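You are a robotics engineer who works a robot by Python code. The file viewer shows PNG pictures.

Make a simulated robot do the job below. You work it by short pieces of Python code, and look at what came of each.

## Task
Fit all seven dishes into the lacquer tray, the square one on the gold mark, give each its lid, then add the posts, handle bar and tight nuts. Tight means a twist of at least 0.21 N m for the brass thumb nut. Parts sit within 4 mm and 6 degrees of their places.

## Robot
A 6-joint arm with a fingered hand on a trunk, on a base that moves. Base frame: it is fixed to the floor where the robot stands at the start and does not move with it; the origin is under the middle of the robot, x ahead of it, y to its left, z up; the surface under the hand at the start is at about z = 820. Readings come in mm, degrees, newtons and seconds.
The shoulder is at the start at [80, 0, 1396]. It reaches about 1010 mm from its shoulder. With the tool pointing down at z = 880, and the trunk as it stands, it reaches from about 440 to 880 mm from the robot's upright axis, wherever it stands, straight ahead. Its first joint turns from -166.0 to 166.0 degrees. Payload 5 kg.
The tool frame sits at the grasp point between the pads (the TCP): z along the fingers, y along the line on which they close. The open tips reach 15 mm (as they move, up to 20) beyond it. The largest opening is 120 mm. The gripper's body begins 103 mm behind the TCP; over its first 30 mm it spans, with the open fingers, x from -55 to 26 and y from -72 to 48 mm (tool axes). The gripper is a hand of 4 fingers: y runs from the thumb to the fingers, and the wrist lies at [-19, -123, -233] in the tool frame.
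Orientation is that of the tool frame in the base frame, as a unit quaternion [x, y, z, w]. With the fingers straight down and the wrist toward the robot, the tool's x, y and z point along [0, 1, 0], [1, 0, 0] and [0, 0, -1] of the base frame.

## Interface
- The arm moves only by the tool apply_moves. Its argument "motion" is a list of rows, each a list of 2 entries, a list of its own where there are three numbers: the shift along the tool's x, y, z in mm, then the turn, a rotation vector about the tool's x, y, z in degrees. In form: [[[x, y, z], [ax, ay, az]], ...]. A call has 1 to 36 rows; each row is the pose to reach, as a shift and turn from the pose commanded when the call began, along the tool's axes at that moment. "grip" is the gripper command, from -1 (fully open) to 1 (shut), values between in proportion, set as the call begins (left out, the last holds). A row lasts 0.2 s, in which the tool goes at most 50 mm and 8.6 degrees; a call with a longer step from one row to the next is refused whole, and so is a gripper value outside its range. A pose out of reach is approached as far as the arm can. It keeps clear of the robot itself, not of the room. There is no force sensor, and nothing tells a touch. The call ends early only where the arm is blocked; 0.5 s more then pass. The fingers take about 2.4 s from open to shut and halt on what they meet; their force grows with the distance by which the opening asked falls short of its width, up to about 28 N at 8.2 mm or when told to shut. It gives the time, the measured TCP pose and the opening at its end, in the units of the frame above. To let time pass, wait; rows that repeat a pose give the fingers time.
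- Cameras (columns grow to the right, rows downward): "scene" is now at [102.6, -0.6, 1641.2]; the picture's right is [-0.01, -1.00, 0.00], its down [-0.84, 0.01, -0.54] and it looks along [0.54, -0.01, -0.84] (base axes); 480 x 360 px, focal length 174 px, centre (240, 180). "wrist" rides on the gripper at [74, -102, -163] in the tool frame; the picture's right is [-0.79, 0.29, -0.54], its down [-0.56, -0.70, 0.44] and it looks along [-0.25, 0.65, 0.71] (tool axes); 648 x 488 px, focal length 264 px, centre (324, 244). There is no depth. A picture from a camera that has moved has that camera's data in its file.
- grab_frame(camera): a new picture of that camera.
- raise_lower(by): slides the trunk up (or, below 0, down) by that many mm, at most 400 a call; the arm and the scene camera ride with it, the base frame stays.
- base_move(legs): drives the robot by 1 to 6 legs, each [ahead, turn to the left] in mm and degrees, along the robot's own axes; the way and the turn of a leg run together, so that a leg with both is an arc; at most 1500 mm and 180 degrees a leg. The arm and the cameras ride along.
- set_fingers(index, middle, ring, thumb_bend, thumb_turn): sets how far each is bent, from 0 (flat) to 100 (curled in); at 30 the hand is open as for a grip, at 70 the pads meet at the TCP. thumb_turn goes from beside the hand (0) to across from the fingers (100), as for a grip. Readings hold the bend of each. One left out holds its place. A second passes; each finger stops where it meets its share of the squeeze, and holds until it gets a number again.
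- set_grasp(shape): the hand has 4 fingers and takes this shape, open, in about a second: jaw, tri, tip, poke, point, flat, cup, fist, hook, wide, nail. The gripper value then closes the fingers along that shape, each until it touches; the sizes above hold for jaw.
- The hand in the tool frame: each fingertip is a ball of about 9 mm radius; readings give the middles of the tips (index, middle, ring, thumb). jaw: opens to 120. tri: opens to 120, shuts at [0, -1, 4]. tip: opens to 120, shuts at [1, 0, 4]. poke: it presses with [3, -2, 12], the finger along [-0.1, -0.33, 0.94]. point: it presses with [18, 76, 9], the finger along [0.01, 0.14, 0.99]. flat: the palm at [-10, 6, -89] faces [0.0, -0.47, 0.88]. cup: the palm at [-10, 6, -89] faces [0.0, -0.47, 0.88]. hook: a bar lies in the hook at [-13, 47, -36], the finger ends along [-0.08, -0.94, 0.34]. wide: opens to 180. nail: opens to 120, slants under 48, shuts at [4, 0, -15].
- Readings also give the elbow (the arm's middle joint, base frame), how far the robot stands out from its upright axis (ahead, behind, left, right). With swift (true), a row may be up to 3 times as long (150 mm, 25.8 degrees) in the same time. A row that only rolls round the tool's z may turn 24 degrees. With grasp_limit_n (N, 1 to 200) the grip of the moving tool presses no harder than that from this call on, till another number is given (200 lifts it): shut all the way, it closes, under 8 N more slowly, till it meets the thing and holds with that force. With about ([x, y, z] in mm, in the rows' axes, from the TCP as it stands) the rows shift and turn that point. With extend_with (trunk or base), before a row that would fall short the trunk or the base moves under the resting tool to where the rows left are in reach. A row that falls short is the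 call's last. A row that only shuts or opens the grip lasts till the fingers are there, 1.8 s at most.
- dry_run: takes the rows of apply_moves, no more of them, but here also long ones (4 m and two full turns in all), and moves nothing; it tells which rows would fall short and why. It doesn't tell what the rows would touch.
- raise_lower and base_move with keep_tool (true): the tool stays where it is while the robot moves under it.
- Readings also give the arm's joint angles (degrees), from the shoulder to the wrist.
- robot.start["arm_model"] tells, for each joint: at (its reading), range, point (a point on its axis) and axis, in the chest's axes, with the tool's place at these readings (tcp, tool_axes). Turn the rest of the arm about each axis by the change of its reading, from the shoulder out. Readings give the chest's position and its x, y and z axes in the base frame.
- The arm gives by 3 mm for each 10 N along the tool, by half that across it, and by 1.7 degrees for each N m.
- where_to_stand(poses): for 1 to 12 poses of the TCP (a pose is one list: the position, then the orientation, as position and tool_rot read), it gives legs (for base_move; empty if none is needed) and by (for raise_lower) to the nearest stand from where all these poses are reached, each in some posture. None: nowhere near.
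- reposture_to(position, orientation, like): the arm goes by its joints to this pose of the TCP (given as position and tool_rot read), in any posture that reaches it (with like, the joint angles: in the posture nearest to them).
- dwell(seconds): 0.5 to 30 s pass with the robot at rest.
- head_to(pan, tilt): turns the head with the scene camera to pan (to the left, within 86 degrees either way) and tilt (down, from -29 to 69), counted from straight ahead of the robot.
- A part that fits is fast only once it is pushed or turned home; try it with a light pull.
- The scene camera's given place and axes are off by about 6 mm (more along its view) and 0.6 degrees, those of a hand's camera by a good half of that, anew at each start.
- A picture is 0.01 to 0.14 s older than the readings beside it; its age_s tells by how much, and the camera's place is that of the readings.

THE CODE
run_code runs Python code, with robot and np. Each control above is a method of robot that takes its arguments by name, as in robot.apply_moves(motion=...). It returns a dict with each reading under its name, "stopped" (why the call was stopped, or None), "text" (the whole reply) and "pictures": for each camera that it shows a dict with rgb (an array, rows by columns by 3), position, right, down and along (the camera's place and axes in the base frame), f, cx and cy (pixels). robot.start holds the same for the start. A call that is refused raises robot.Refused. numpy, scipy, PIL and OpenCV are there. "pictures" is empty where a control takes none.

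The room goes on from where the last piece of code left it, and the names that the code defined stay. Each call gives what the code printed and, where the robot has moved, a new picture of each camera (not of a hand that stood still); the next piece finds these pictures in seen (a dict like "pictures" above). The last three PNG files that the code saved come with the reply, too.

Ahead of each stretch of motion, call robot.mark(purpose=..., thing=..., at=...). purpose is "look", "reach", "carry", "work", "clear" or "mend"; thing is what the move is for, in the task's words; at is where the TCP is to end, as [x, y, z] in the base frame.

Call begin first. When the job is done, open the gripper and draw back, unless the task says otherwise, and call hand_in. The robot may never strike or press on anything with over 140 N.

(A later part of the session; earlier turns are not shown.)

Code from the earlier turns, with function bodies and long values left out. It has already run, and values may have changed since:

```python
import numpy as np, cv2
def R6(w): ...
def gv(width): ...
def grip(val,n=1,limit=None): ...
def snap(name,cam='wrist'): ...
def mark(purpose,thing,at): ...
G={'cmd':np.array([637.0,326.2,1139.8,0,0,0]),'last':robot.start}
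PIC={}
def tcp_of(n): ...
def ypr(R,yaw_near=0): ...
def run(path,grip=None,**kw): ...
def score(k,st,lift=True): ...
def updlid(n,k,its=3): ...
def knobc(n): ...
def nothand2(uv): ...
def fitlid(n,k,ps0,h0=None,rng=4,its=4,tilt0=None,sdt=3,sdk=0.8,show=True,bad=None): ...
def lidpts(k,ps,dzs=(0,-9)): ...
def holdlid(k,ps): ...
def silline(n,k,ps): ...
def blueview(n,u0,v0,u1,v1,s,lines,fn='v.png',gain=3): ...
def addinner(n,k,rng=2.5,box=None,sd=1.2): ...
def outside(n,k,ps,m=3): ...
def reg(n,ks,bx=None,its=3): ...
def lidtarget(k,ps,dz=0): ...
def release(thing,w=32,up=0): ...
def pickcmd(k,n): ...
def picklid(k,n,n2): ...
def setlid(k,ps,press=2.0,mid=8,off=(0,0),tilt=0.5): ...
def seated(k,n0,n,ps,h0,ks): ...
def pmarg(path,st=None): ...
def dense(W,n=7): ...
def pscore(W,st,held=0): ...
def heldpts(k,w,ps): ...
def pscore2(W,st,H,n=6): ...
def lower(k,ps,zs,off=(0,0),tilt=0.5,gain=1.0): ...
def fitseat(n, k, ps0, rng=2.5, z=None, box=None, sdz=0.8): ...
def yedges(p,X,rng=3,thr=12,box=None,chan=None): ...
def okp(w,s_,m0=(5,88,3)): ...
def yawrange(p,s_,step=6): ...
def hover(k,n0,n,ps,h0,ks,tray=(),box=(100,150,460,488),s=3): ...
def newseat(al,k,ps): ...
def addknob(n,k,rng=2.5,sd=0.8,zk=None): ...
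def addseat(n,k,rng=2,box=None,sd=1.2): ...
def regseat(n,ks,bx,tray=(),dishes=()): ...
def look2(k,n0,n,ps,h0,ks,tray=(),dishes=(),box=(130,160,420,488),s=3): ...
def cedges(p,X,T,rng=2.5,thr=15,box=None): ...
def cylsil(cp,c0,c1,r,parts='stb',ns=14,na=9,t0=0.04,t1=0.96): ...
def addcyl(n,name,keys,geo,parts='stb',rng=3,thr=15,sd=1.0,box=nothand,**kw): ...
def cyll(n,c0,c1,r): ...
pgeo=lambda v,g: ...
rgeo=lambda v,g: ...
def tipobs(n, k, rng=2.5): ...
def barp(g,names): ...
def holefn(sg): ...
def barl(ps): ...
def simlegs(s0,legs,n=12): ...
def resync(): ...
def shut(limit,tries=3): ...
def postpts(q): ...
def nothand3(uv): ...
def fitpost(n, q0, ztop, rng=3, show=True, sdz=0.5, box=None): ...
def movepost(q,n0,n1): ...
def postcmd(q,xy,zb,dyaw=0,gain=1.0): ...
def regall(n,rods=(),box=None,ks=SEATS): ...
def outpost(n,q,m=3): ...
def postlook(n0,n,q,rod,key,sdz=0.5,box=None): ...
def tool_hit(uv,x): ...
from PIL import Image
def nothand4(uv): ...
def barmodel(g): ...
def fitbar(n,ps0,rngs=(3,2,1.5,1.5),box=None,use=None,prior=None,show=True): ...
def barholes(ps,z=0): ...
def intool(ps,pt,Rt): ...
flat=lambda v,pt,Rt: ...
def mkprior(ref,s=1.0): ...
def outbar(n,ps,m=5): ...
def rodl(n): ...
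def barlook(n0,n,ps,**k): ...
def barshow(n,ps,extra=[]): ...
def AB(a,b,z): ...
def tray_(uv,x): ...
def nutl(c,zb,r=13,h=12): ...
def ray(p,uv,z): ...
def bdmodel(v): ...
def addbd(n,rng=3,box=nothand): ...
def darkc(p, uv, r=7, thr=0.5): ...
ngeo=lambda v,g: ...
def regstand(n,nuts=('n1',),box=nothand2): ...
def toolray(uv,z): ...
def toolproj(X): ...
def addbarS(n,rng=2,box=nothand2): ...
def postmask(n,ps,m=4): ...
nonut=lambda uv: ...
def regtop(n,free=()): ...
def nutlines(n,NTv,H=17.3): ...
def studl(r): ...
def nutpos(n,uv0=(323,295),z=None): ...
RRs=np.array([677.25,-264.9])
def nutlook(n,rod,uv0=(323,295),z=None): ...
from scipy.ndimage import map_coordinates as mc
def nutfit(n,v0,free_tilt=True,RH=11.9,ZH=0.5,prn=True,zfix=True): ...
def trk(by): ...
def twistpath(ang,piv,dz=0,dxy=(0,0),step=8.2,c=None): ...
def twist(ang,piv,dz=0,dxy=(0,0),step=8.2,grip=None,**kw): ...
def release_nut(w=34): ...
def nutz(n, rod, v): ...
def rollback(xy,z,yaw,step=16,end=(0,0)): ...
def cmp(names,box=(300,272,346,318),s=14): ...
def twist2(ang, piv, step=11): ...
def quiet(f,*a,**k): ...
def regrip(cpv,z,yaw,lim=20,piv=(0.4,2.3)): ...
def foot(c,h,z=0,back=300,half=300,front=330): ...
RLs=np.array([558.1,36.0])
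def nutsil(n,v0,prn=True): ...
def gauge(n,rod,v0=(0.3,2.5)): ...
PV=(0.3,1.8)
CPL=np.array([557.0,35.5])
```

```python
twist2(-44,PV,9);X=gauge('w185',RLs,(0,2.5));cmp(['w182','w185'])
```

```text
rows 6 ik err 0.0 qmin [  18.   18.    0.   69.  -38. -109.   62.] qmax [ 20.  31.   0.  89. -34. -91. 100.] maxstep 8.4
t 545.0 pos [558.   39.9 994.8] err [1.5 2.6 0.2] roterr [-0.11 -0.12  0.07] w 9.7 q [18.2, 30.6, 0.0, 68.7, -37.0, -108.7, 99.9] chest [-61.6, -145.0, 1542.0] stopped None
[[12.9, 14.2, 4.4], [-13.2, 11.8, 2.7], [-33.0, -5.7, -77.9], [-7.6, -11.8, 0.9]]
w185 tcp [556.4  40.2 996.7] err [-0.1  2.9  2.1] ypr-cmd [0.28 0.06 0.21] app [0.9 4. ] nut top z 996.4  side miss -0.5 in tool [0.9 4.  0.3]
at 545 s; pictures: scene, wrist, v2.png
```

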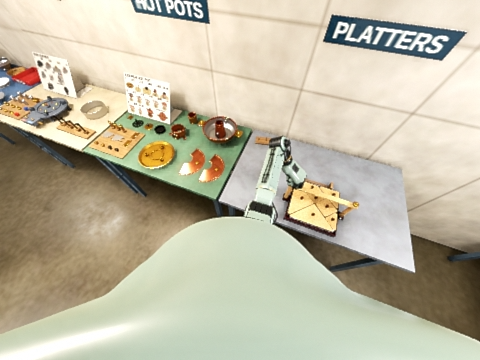

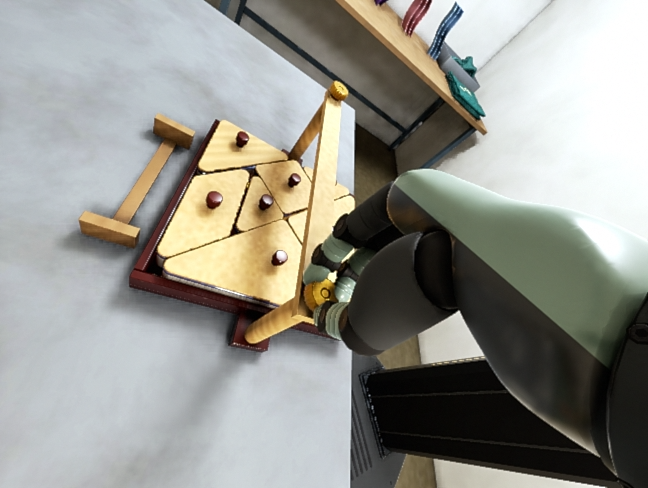

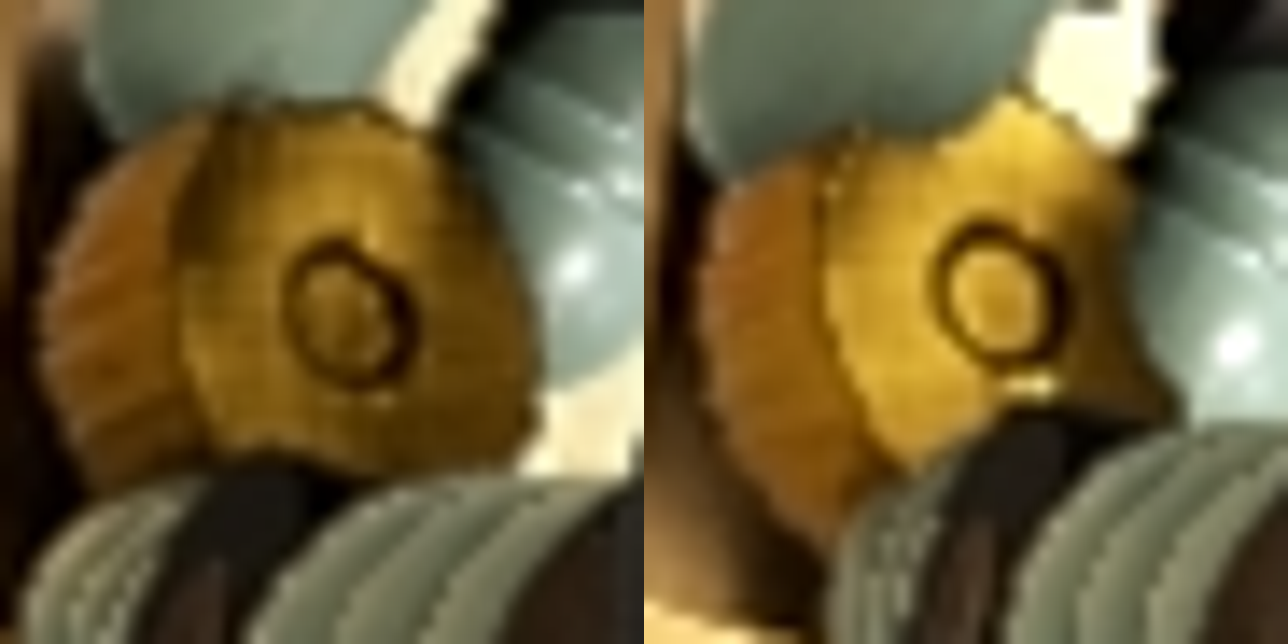

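```python
quiet(release_nut);print(G['last']['width'],G['last']['fingertips'],G['last']['joint angles']);X=gauge('w186',RLs,(0.3,3))
cmp(['w185','w186'],(285,255,365,335),8)
```

```text
33.7 [[11.5, 26.5, 4.8], [-11.1, 26.5, 5.7], [-33.5, -7.6, -65.9], [-0.6, -27.9, 3.4]] [18.3, 30.6, 0.0, 68.7, -36.9, -108.8, 99.8]
w186 tcp [556.5  39.  996.5] err [0.  1.8 1.9] ypr-cmd [ 0.18 -0.02  0.09] app [0.5 2.7] nut top z 996.3  side miss -0.8 in tool [0.5 2.7 0.2]
at 547 s; pictures: scene, wrist, v2.png
```

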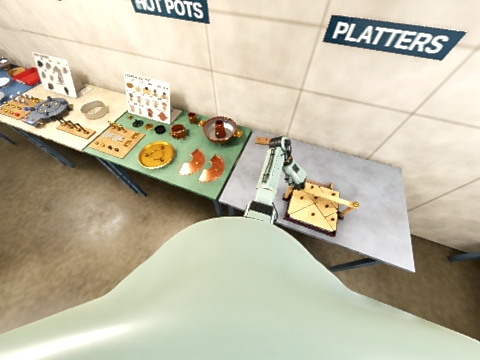

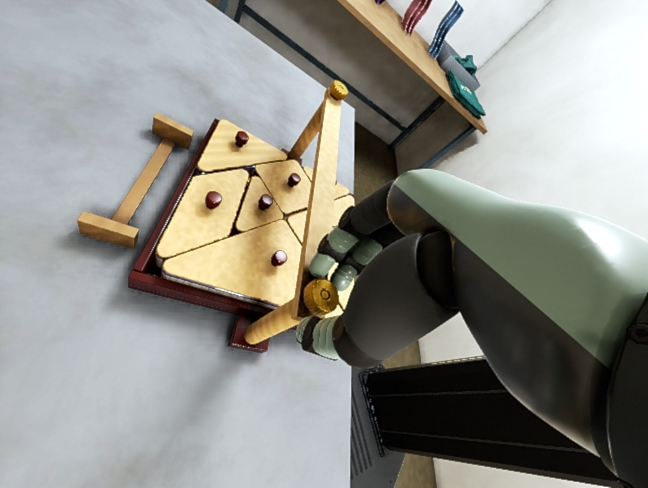

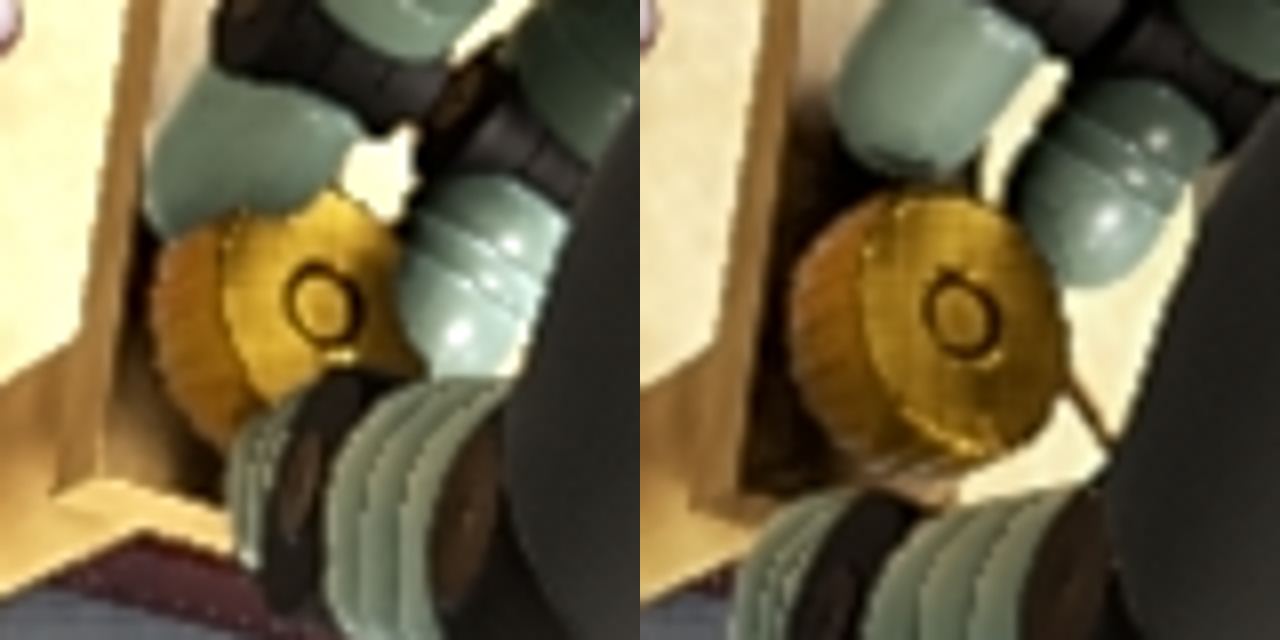

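```python
quiet(rollback,CPL,993.6,50,end=(0.6,2.0));X=gauge('w187',RLs,(0,3));print(G['last']['joint angles'])
quiet(grip,1,n=3,limit=200);print('gripped',G['last']['width'],G['last']['fingertips'],G['last']['joint angles']);X=gauge('w188',RLs,(0,3))
cmp(['w187','w188'],(285,255,365,335),8)
```

```text
w187 tcp [556.2  33.5 994. ] err [ 0.  -0.1  0.4] ypr-cmd [ 0.14  0.12 -0.54] app [-0.1  3.4] nut top z 994.2  side miss -0.0 in tool [ 0.1  3.1 -0.2]
[41.5, 17.3, 0.0, 89.7, 27.0, -81.1, -46.3]
gripped 12.3 [[10.3, 15.4, 3.8], [-11.9, 13.2, 3.9], [-32.9, -8.4, -68.4], [-0.4, -14.0, 2.7]] [41.5, 17.3, 0.0, 89.7, 27.0, -81.2, -46.2]
w188 tcp [556.   32.5 994.1] err [-0.2 -1.1  0.5] ypr-cmd [ 0.13  0.22 -0.38] app [0.9 3.7] nut top z 993.2  side miss -0.0 in tool [0.6 4.1 0.9]
at 552 s; pictures: scene, wrist, v2.png
```

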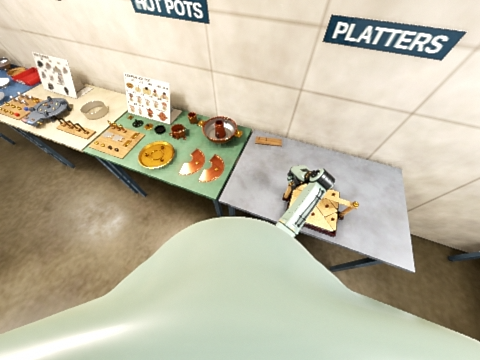

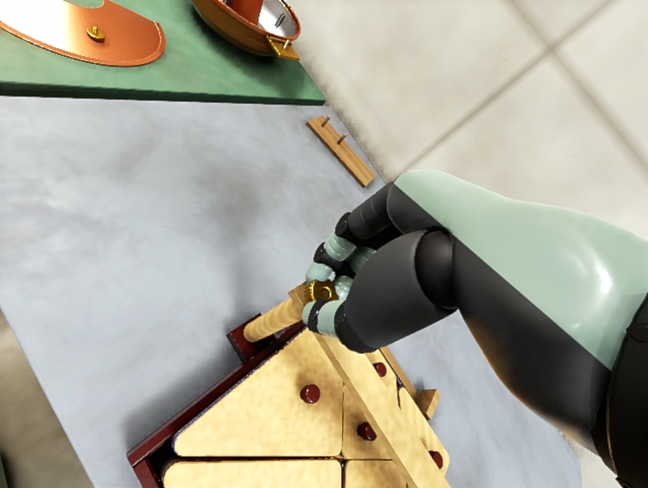

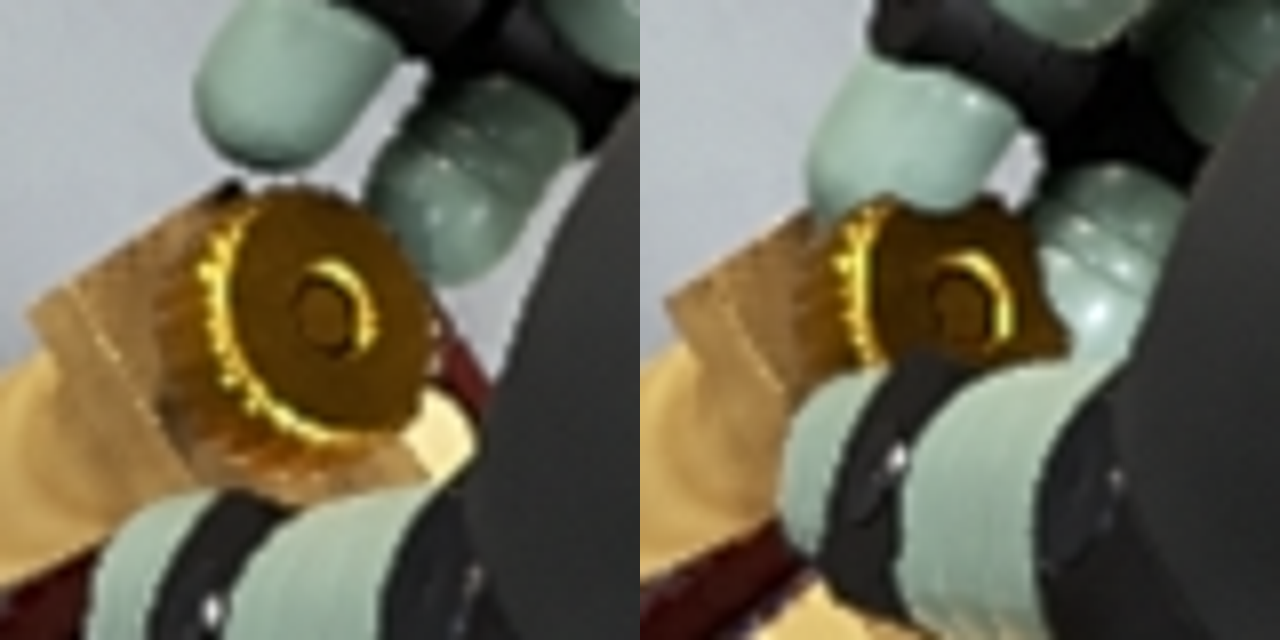

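```python
twist2(-24,(0.6,2.4),8);X=gauge('w189',RLs,(0,3));cmp(['w188','w189'],(285,255,365,335),8)
```

```text
rows 4 ik err 0.0 qmin [ 37.  12.   0.  91.  12. -80. -42.] qmax [ 41.  16.   0.  97.  25. -74. -19.] maxstep 9.2
t 552.9 pos [556.1  27.8 995.9] err [ 0.7 -6.4  2.3] roterr [ 0.23 -0.28 -0.01] w 7.0 q [37.3, 12.4, 0.0, 96.8, 12.4, -74.0, -19.7] chest [-61.2, -146.3, 1542.6] stopped None
[[12.5, 19.9, 6.2], [-11.4, -0.4, -1.8], [-32.6, -4.4, -77.7], [-1.3, -9.7, 1.3]]
w189 tcp [556.9  27.3 994.9] err [ 1.5 -6.9  1.3] ypr-cmd [ 0.29  0.34 -0.19] app [3.5 5.3] nut top z 997.5  side miss -3.0 in tool [ 4.8  3.3 -2.6]
at 553 s; pictures: scene, wrist, v2.png
```

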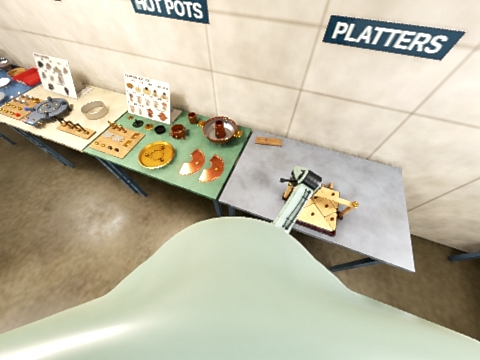

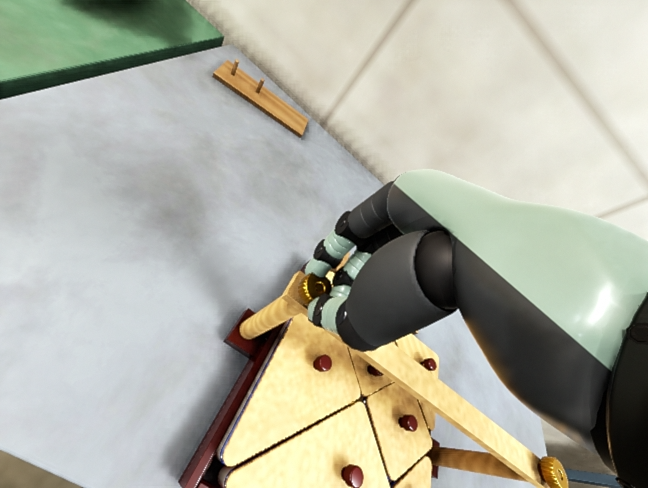

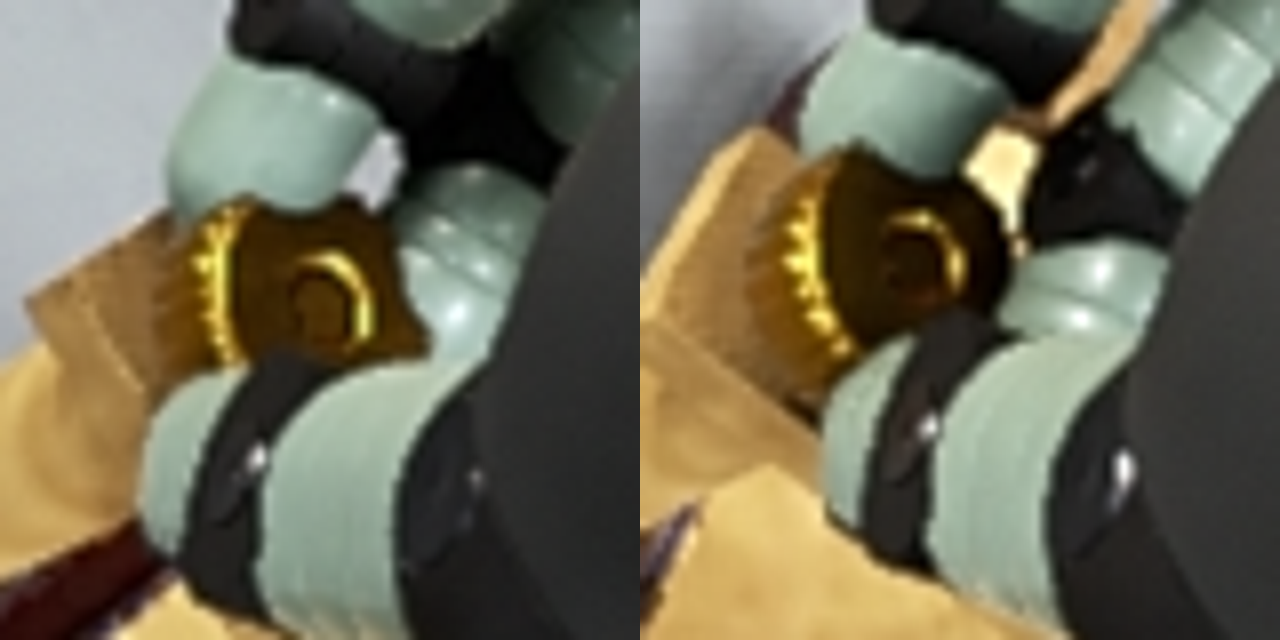

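```python
mark('mend','thumb nut',[*RLs,994])
grip(1,n=1,limit=4);print(G['last']['fingertips'],G['last']['bend'])
snap('w190');quiet(regtop,'w190');pt,Rt=tcp_of('w190');print(PIC['w190']['read']['fingertips'],'rod in tool',(Rt.T@(np.r_[RLs,995.6]-pt)).round(1),(ypr(Rt,26)-G['cmd'][3:]).round(2));cmp(['w189','w190'],(285,255,365,335),8)
```

```text
t 553.6 pos [555.9  28.  996.4] err [ 0.5 -6.2  2.8] roterr [ 0.11 -0.47 -0.01] w 8.0 q [37.2, 12.4, 0.0, 96.9, 12.1, -74.0, -19.5] chest [-61.4, -146.3, 1542.7] stopped None
[[12.5, 19.9, 6.2], [-11.4, -0.4, -1.8], [-33.6, -4.3, -79.3], [-1.8, -10.4, 2.2]] [61.0, 73.0, 100.0, 68.0, 100.0]
[[12.5, 19.9, 6.2], [-11.4, -0.4, -1.8], [-33.6, -4.3, -79.3], [-1.8, -10.4, 2.2]] rod in tool [ 7.3  4.5 -0.7] [ 0.11  0.26 -0.3 ]
at 554 s; pictures: scene, wrist, v2.png
```

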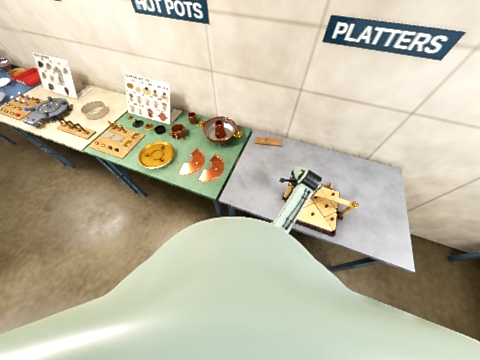

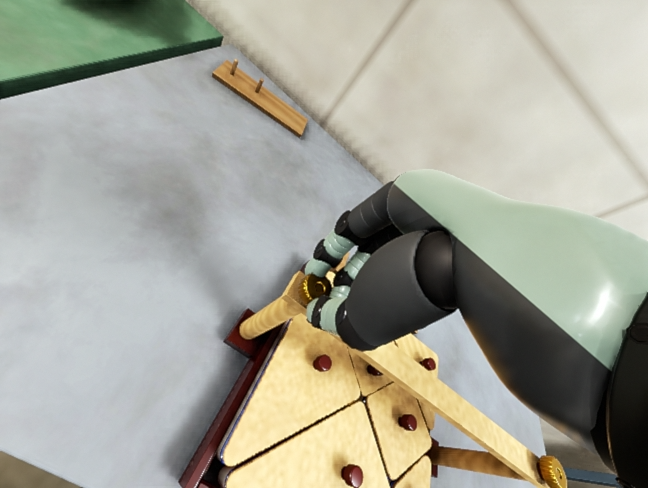

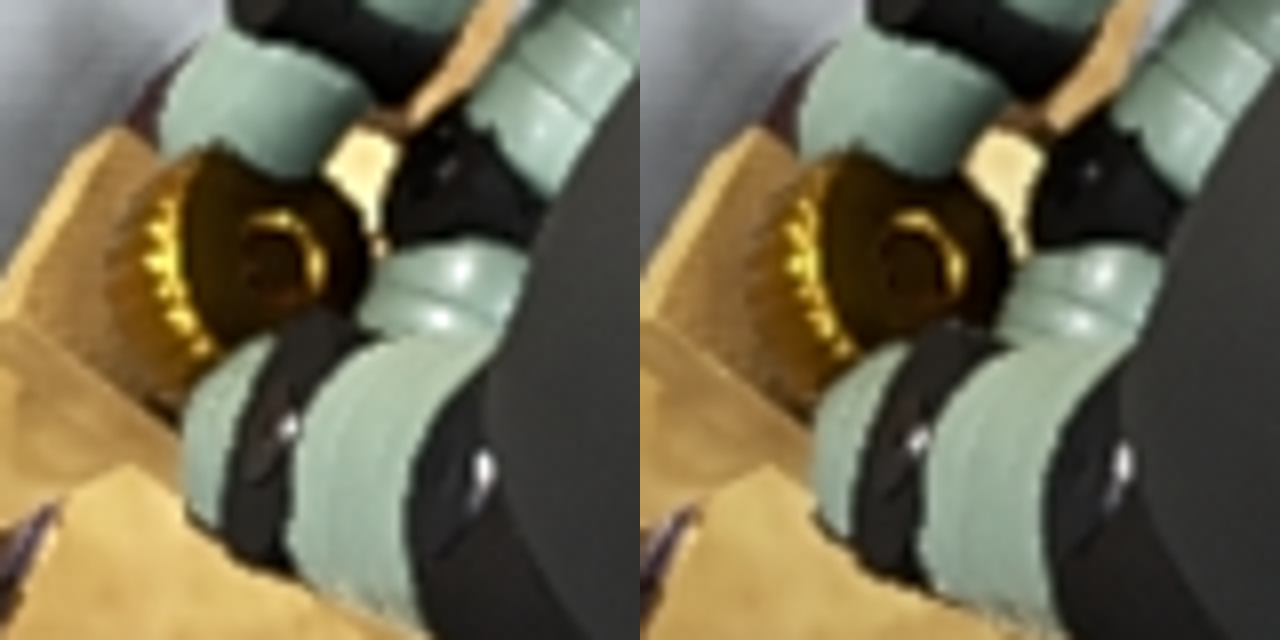

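```python
grip(gv(36),n=1);print(G['last']['fingertips'],G['last']['bend']);X=gauge('w191',RLs,(0,3));cmp(['w190','w191'],(285,255,365,335),8)
```

```text
t 555.3 pos [556.4  33.7 994.3] err [ 1.  -0.5  0.7] roterr [ 0.19 -0.12  0.15] w 37.0 q [36.9, 12.5, 0.0, 96.6, 12.2, -73.9, -19.3] chest [-61.3, -146.6, 1541.1] stopped None
[[12.1, 26.8, 4.7], [-10.7, 29.1, 5.1], [-33.3, -8.4, -65.4], [0.3, -27.6, 3.6]] [58.0, 57.0, 95.0, 58.0, 100.0]
w191 tcp [555.6  33.3 993.5] err [ 0.2 -0.9 -0.1] ypr-cmd [ 0.39  0.22 -0.1 ] app [0.6 4.4] nut top z 994.6  side miss -0.1 in tool [ 1.3  3.4 -1.1]
at 555 s; pictures: scene, wrist, v2.png
```

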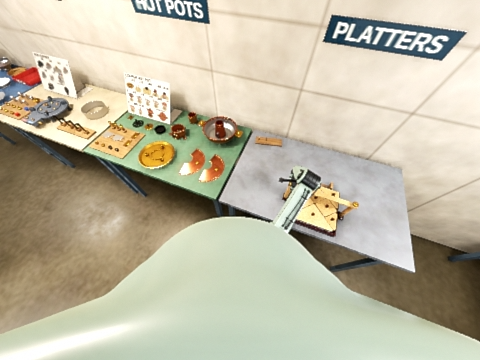

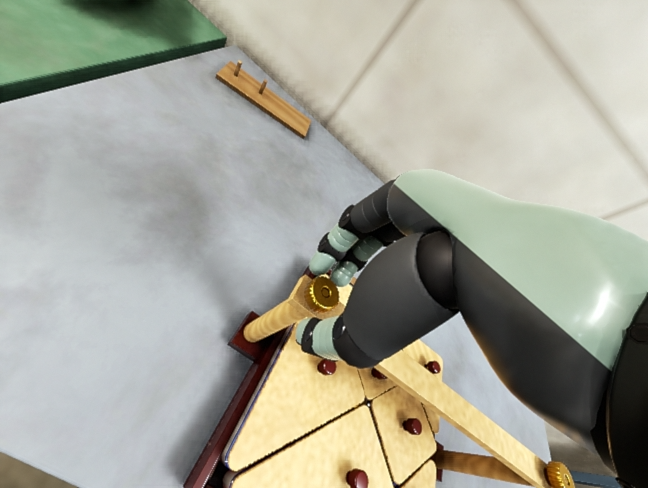

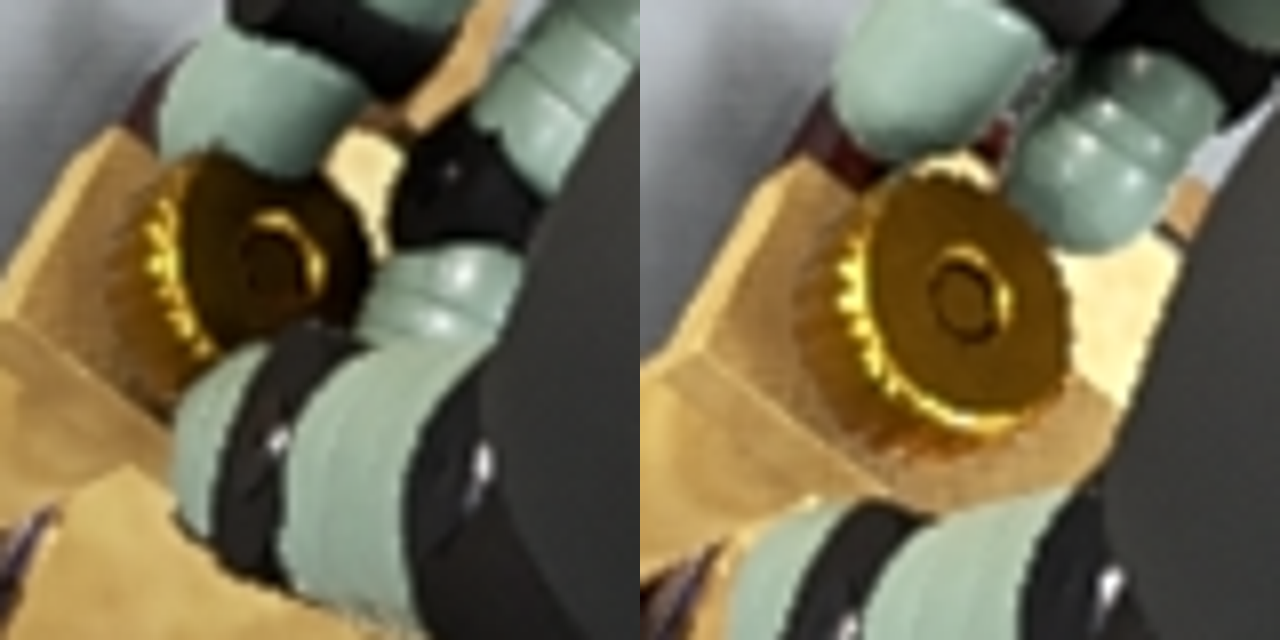

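```python
w=G['cmd'].copy();w[:3]+=R6(w)@np.array([0.9,1.6,0.])
run(np.array([w,w,w,w]),1,grasp_limit_n=5)
def tipd(n,rod):
    pt,Rt=tcp_of(n);c=Rt.T@(np.r_[rod,995.6]-pt);f=np.array(PIC[n]['read']['fingertips'])[[0,1,3]];print(n,'rod in tool',c.round(1),'tips',f.tolist(),'dist',np.linalg.norm(f[:,:2]-c[:2],axis=1).round(1),'width',PIC[n]['read']['width'])
X=gauge('w192',RLs,(0,2.5));tipd('w192',RLs);cmp(['w191','w192'],(285,255,365,335),8)
```

```text
t 556.6 pos [556.9  35.8 994.1] err [0.5 0.1 0.5] roterr [ 0.19 -0.12  0.09] w 20.5 q [36.7, 12.6, 0.0, 96.4, 12.1, -73.8, -19.1] chest [-61.0, -143.7, 1541.3] stopped None
w192 tcp [556.   35.2 993.9] err [-0.5 -0.5  0.3] ypr-cmd [ 0.4   0.17 -0.1 ] app [-0.6  3.1] nut top z 994.7  side miss 0.2 in tool [-0.1  2.4 -0.8]
w192 rod in tool [-0.3  2.3 -1.7] tips [[10.0, 20.1, 4.9], [-10.3, 20.1, 5.0], [-0.5, -20.1, 3.5]] dist [20.6 20.5 22.4] width 20.5
at 557 s; pictures: scene, wrist, v2.png
```

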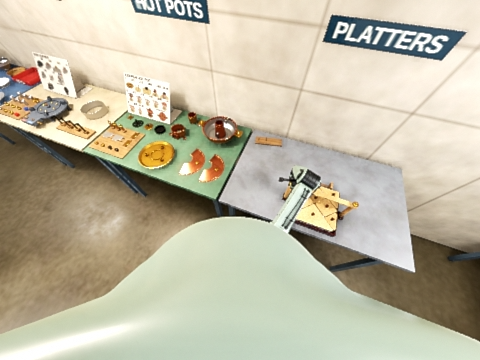

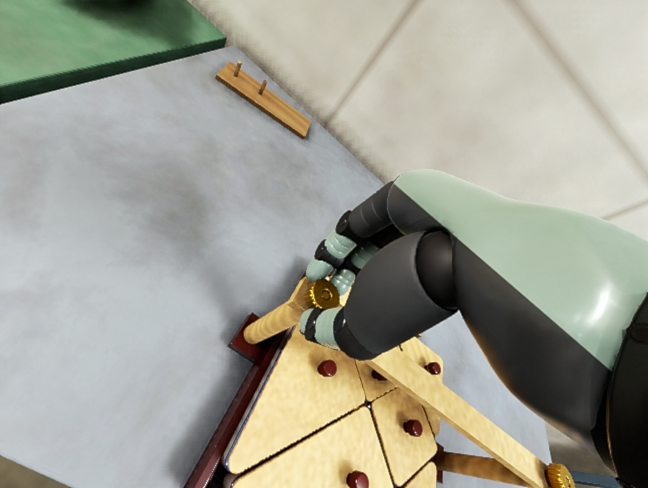

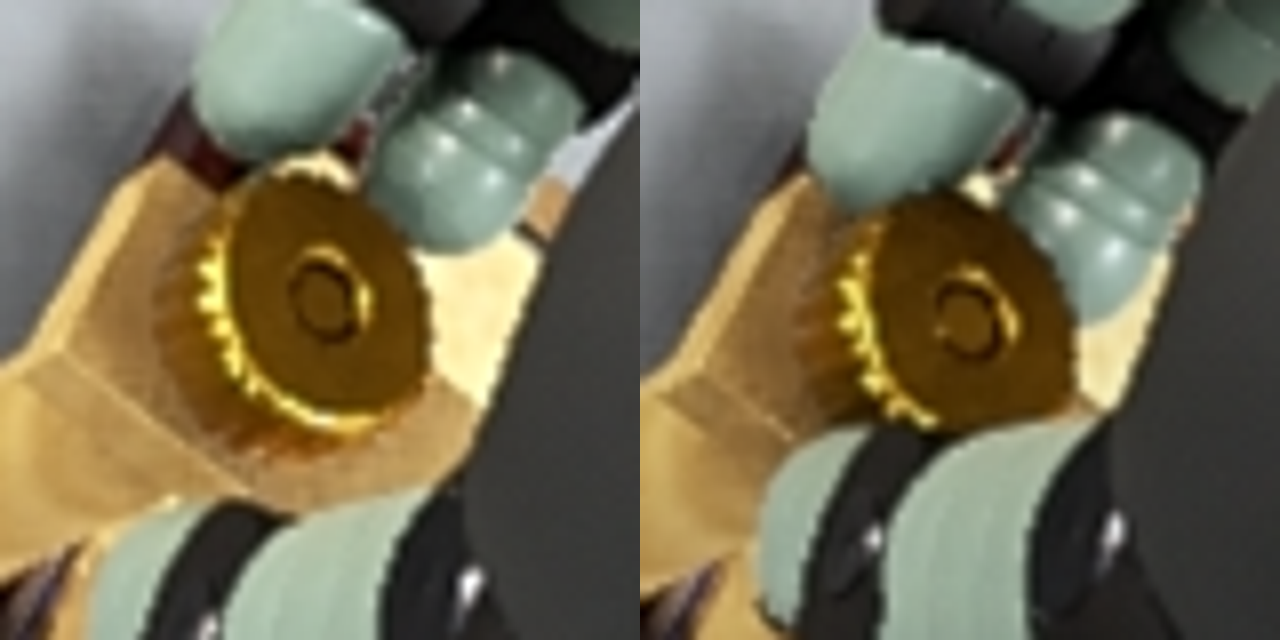

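```python
grip(1,n=3,limit=14)
X=gauge('w193',RLs,(0,2.5));tipd('w193',RLs);cmp(['w192','w193'],(285,255,365,335),8)
for n,r in[('w140',RRs),('w144',RRs),('w152',RRs),('w155',RRs),('w157',RRs),('w160',RRs),('w161',RRs),('w175',RLs),('w178',RLs),('w181',RLs),('w182',RLs),('w183',RLs),('w184',RLs),('w185',RLs),('w188',RLs),('w189',RLs)]: tipd(n,r)
```

```text
t 557.6 pos [556.9  35.9 993.8] err [0.5 0.2 0.2] roterr [ 0.19 -0.12  0.09] w 19.0 q [36.7, 12.6, 0.0, 96.4, 12.1, -73.8, -19.1] chest [-60.7, -143.6, 1541.3] stopped None
w193 tcp [556.   35.4 993.6] err [-0.4 -0.4 -0. ] ypr-cmd [ 0.38  0.14 -0.08] app [-0.8  3.1] nut top z 994.6  side miss 0.2 in tool [-0.2  2.3 -1. ]
w193 rod in tool [-0.3  2.2 -2. ] tips [[11.6, 18.4, 5.2], [-11.6, 18.6, 3.7], [-0.5, -20.1, 3.5]] dist [20.2 19.9 22.3] width 19.0
w140 rod in tool [-0.   2.6  3. ] tips [[12.1, 18.5, 4.7], [-10.1, 21.0, 5.7], [0.0, -19.9, 3.0]] dist [20.  21.  22.5] width 22.1
w144 rod in tool [-0.1  4.   2. ] tips [[11.6, 19.7, 3.8], [-10.8, 20.9, 4.4], [0.2, -17.3, 2.4]] dist [19.6 20.  21.3] width 20.7
w152 rod in tool [0.2 2.2 0.3] tips [[10.8, 18.1, 4.0], [-12.0, 17.7, 4.9], [-0.9, -18.1, 3.2]] dist [19.1 19.7 20.4] width 20.3
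w155 rod in tool [ 0.2  2.1 -0.4] tips [[11.0, 18.0, 3.9], [-12.6, 17.3, 3.8], [0.6, -19.2, 3.1]] dist [19.2 19.9 21.3] width 21.5
w157 rod in tool [-1.2  1.7 -0.9] tips [[11.0, 17.3, 3.8], [-12.6, 17.3, 3.8], [-3.7, -17.3, 2.0]] dist [19.8 19.3 19.2] width 19.5
w160 rod in tool [-1.8  2.6 -0.5] tips [[12.0, 15.1, 3.9], [-11.5, 19.1, 6.0], [0.9, -18.3, 3.1]] dist [18.7 19.2 21. ] width 17.3
w161 rod in tool [-2.9  2.8 -0.3] tips [[12.5, 13.8, 3.8], [-10.0, 20.7, 4.9], [-7.5, -16.7, 1.9]] dist [18.9 19.3 20. ] width 16.6
w175 rod in tool [0.7 0.8 3.8] tips [[11.2, 17.5, 3.7], [-10.8, 16.8, 3.6], [-0.3, -20.4, 2.9]] dist [19.7 19.7 21.2] width 19.3
w178 rod in tool [0.4 2.3 3.4] tips [[11.2, 16.1, 4.7], [-12.3, 17.8, 3.9], [0.5, -18.4, 3.5]] dist [17.6 20.  20.7] width 18.3
w181 rod in tool [1.7 3.  0.8] tips [[11.2, 18.3, 3.7], [-11.6, 16.9, 3.3], [0.4, -18.2, 3.5]] dist [18.  19.2 21.3] width 19.4
w182 rod in tool [ 1.2  2.4 -0.2] tips [[12.4, 17.2, 4.0], [-10.5, 16.8, 3.8], [0.0, -18.8, 3.7]] dist [18.6 18.6 21.2] width 16.0
w183 rod in tool [ 1.9  1.9 -1.9] tips [[12.2, 16.6, 4.7], [-11.7, 16.5, 3.9], [-0.1, -18.1, 3.1]] dist [17.9 19.9 20.1] width 16.4
w184 rod in tool [1.5 2.5 0.5] tips [[12.8, 17.2, 4.0], [-11.7, 16.5, 3.9], [-0.1, -18.1, 3.1]] dist [18.5 19.2 20.7] width 16.4
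w185 rod in tool [1.3 4.3 1.2] tips [[12.9, 14.2, 4.4], [-13.2, 11.8, 2.7], [-7.6, -11.8, 0.9]] dist [15.3 16.3 18.4] width 9.7
w188 rod in tool [ 0.6  4.1 -1.5] tips [[10.3, 15.4, 3.8], [-11.9, 13.2, 3.9], [-0.4, -14.0, 2.7]] dist [14.9 15.5 18.1] width 12.3
w189 rod in tool [ 7.2  5.  -0.7] tips [[12.5, 19.9, 6.2], [-11.4, -0.4, -1.8], [-1.3, -9.7, 1.3]] dist [15.8 19.4 17. ] width 7.0
at 558 s; pictures: scene, wrist, v2.png
```

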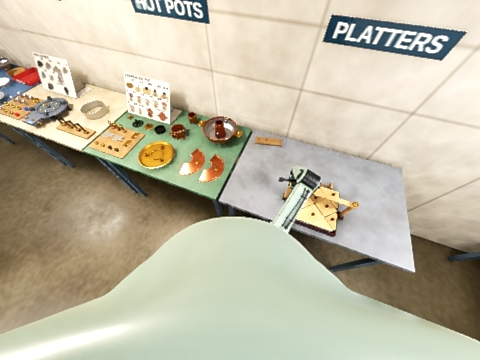

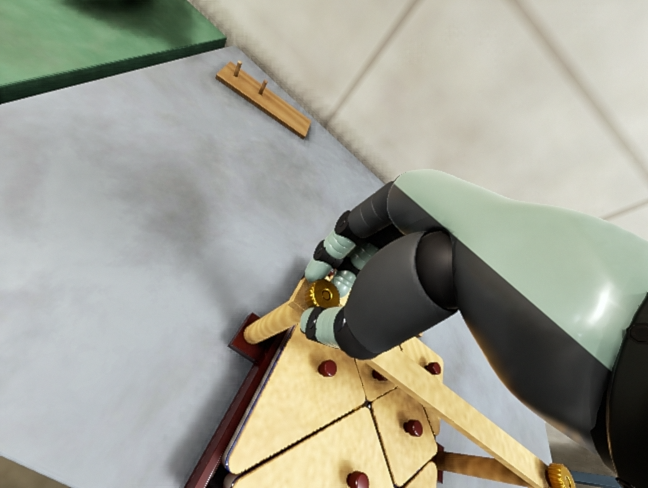

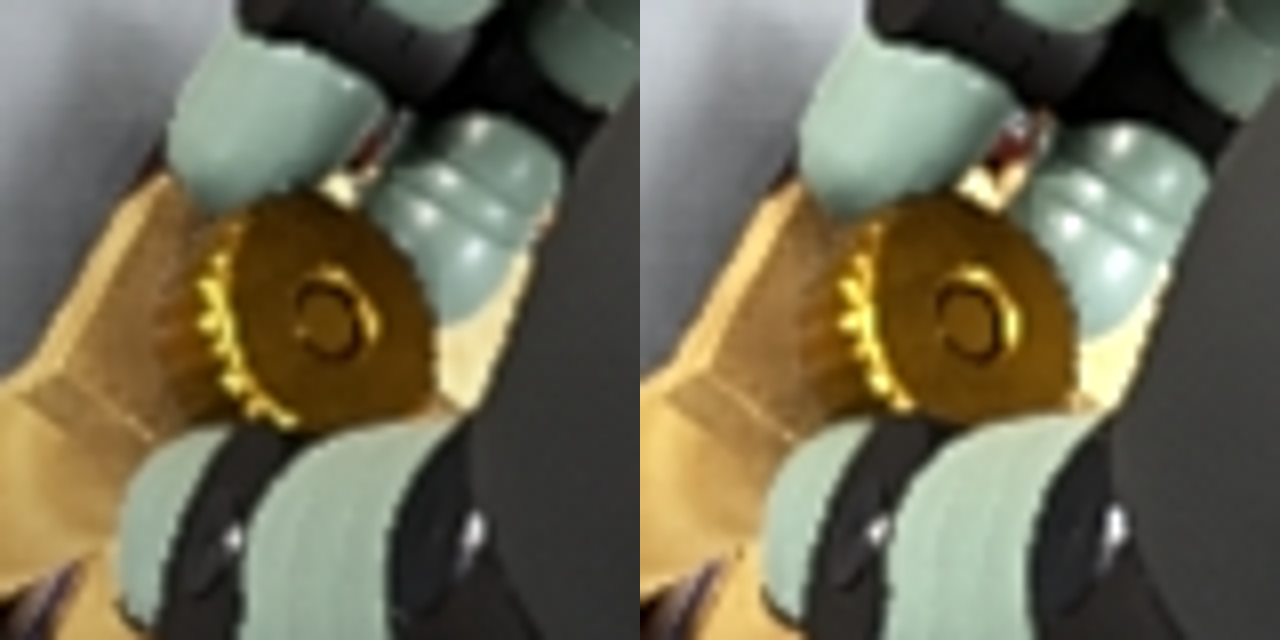

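```python
grip(1,n=2,limit=20)
X=gauge('w194',RLs,(0,2.5));tipd('w194',RLs)
f=np.array(PIC['w194']['read']['fingertips']);ok=(f[0,1]+f[1,1])/2-f[3,1]>33
print(ok)
if ok:
    mark('work','thumb nut',[*RLs,994])
    twist2(-14,(0.0,2.2),5);X=gauge('w195',RLs,(0,2.5));tipd('w195',RLs);cmp(['w194','w195'],(285,255,365,335),8)
```

```text
t 558.1 pos [556.7  35.9 993.9] err [0.3 0.2 0.3] roterr [ 0.19 -0.12  0.09] w 18.6 q [36.7, 12.6, 0.0, 96.4, 12.1, -73.8, -19.1] chest [-61.0, -143.6, 1541.3] stopped None
w194 tcp [555.7  35.3 993.8] err [-0.7 -0.4  0.2] ypr-cmd [ 0.39  0.14 -0.09] app [-0.8  3.5] nut top z 994.8  side miss 0.4 in tool [-0.2  2.7 -1. ]
w194 rod in tool [-0.5  2.5 -1.8] tips [[11.6, 18.4, 5.2], [-10.8, 18.8, 3.5], [-0.4, -19.2, 4.0]] dist [20.  19.3 21.7] width 18.6
True
rows 4 ik err 0.0 qmin [ 33.  11.   0.  97.   1. -74. -16.] qmax [ 36.  12.   0.  98.  10. -73.  -2.] maxstep 5.8
t 559.3 pos [557.1  37.2 994.7] err [0.9 1.  1.1] roterr [ 0.11 -0.23 -0.07] w 16.1 q [32.9, 11.1, 0.0, 98.4, 1.0, -72.3, -1.5] chest [-61.7, -144.8, 1541.1] stopped None
[[10.9, 13.1, 4.5], [-11.7, 14.4, 3.5], [-33.0, -6.0, -77.4], [-1.5, -14.9, 2.3]]
w195 tcp [555.8  36.2 994.1] err [-0.5 -0.   0.5] ypr-cmd [ 0.16  0.42 -0.22] app [-1.4  3.5] nut top z 995.5  side miss 0.2 in tool [-0.5  2.4 -1.4]
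w195 rod in tool [-0.7  2.3 -1.5] tips [[10.9, 13.1, 4.5], [-11.7, 14.4, 3.5], [-1.5, -14.9, 2.3]] dist [15.9 16.4 17.2] width 16.1
at 559 s; pictures: scene, wrist, v2.png
```

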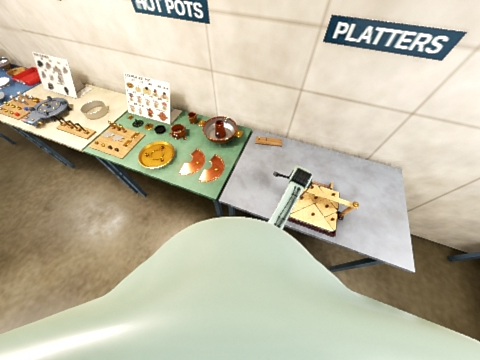

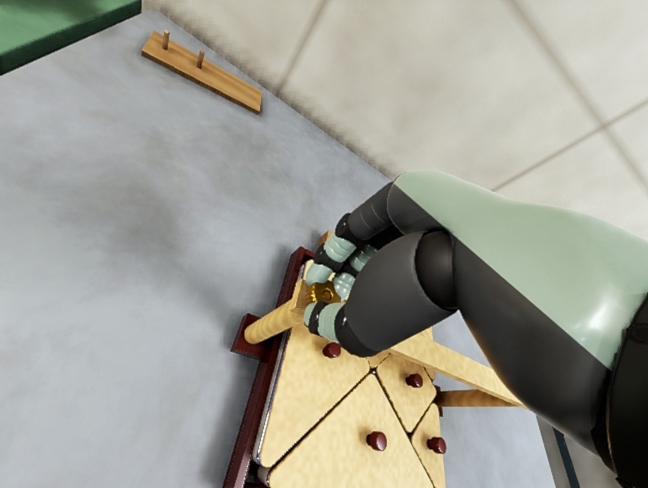

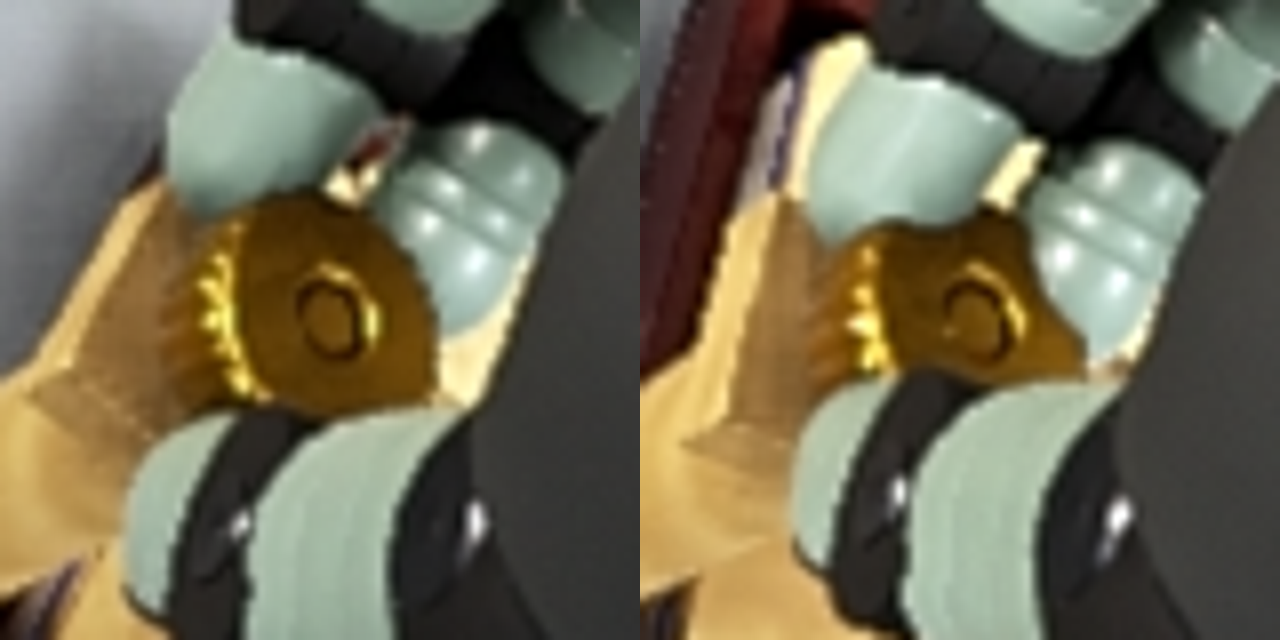

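```python
def unwrap(n,v,A=np.arange(-110,50,0.5),Z=np.arange(2.0,10.1,0.5),r=13.0):
    I=PIC[n]['rgb'].astype(float);uv=np.array([[toolproj([v[0]+r*np.cos(a),v[1]+r*np.sin(a),v[2]+z]) for a in np.radians(A)] for z in Z])
    return np.stack([mc(I[...,ch],[uv[...,1]-0.5,uv[...,0]-0.5],order=3) for ch in range(3)],-1)
names=['w176','w180','w181','w182','w185','w186','w187','w188','w191','w192','w193','w194','w195']
NV={n:nutsil(n,nutsil(n,[0.2,3,0.3],False),False) for n in names}
rows=[]
from PIL import ImageDraw
for n in names:
    U=unwrap(n,NV[n]);im=Image.fromarray(np.clip(U*1.5,0,255).astype(np.uint8)).resize((1280,85),Image.BICUBIC);ImageDraw.Draw(im).text((2,2),n,fill=(255,255,255));rows.append(im)
W=Image.new('RGB',(1280,90*len(rows)))
for i,im in enumerate(rows): W.paste(im,(0,90*i))
W.save('v.png');print({n:NV[n].round(1) for n in names})
```

```text
{'w176': array([-0.3,  3.5,  0.3]), 'w180': array([0.1, 3.4, 0.3]), 'w181': array([0.9, 3.7, 0.3]), 'w182': array([0.6, 2.4, 0.3]), 'w185': array([0.7, 3.9, 0.3]), 'w186': array([0.5, 2.7, 0.3]), 'w187': array([-0.1,  3.4,  0.3]), 'w188': array([0.9, 3.6, 0.3]), 'w191': array([0.6, 4.4, 0.3]), 'w192': array([-0.6,  3.1,  0.3]), 'w193': array([-0.8,  3.2,  0.3]), 'w194': array([-0.8,  3.5,  0.3]), 'w195': array([-1.6,  3.5,  0.3])}
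at 559 s; pictures: v.png
```

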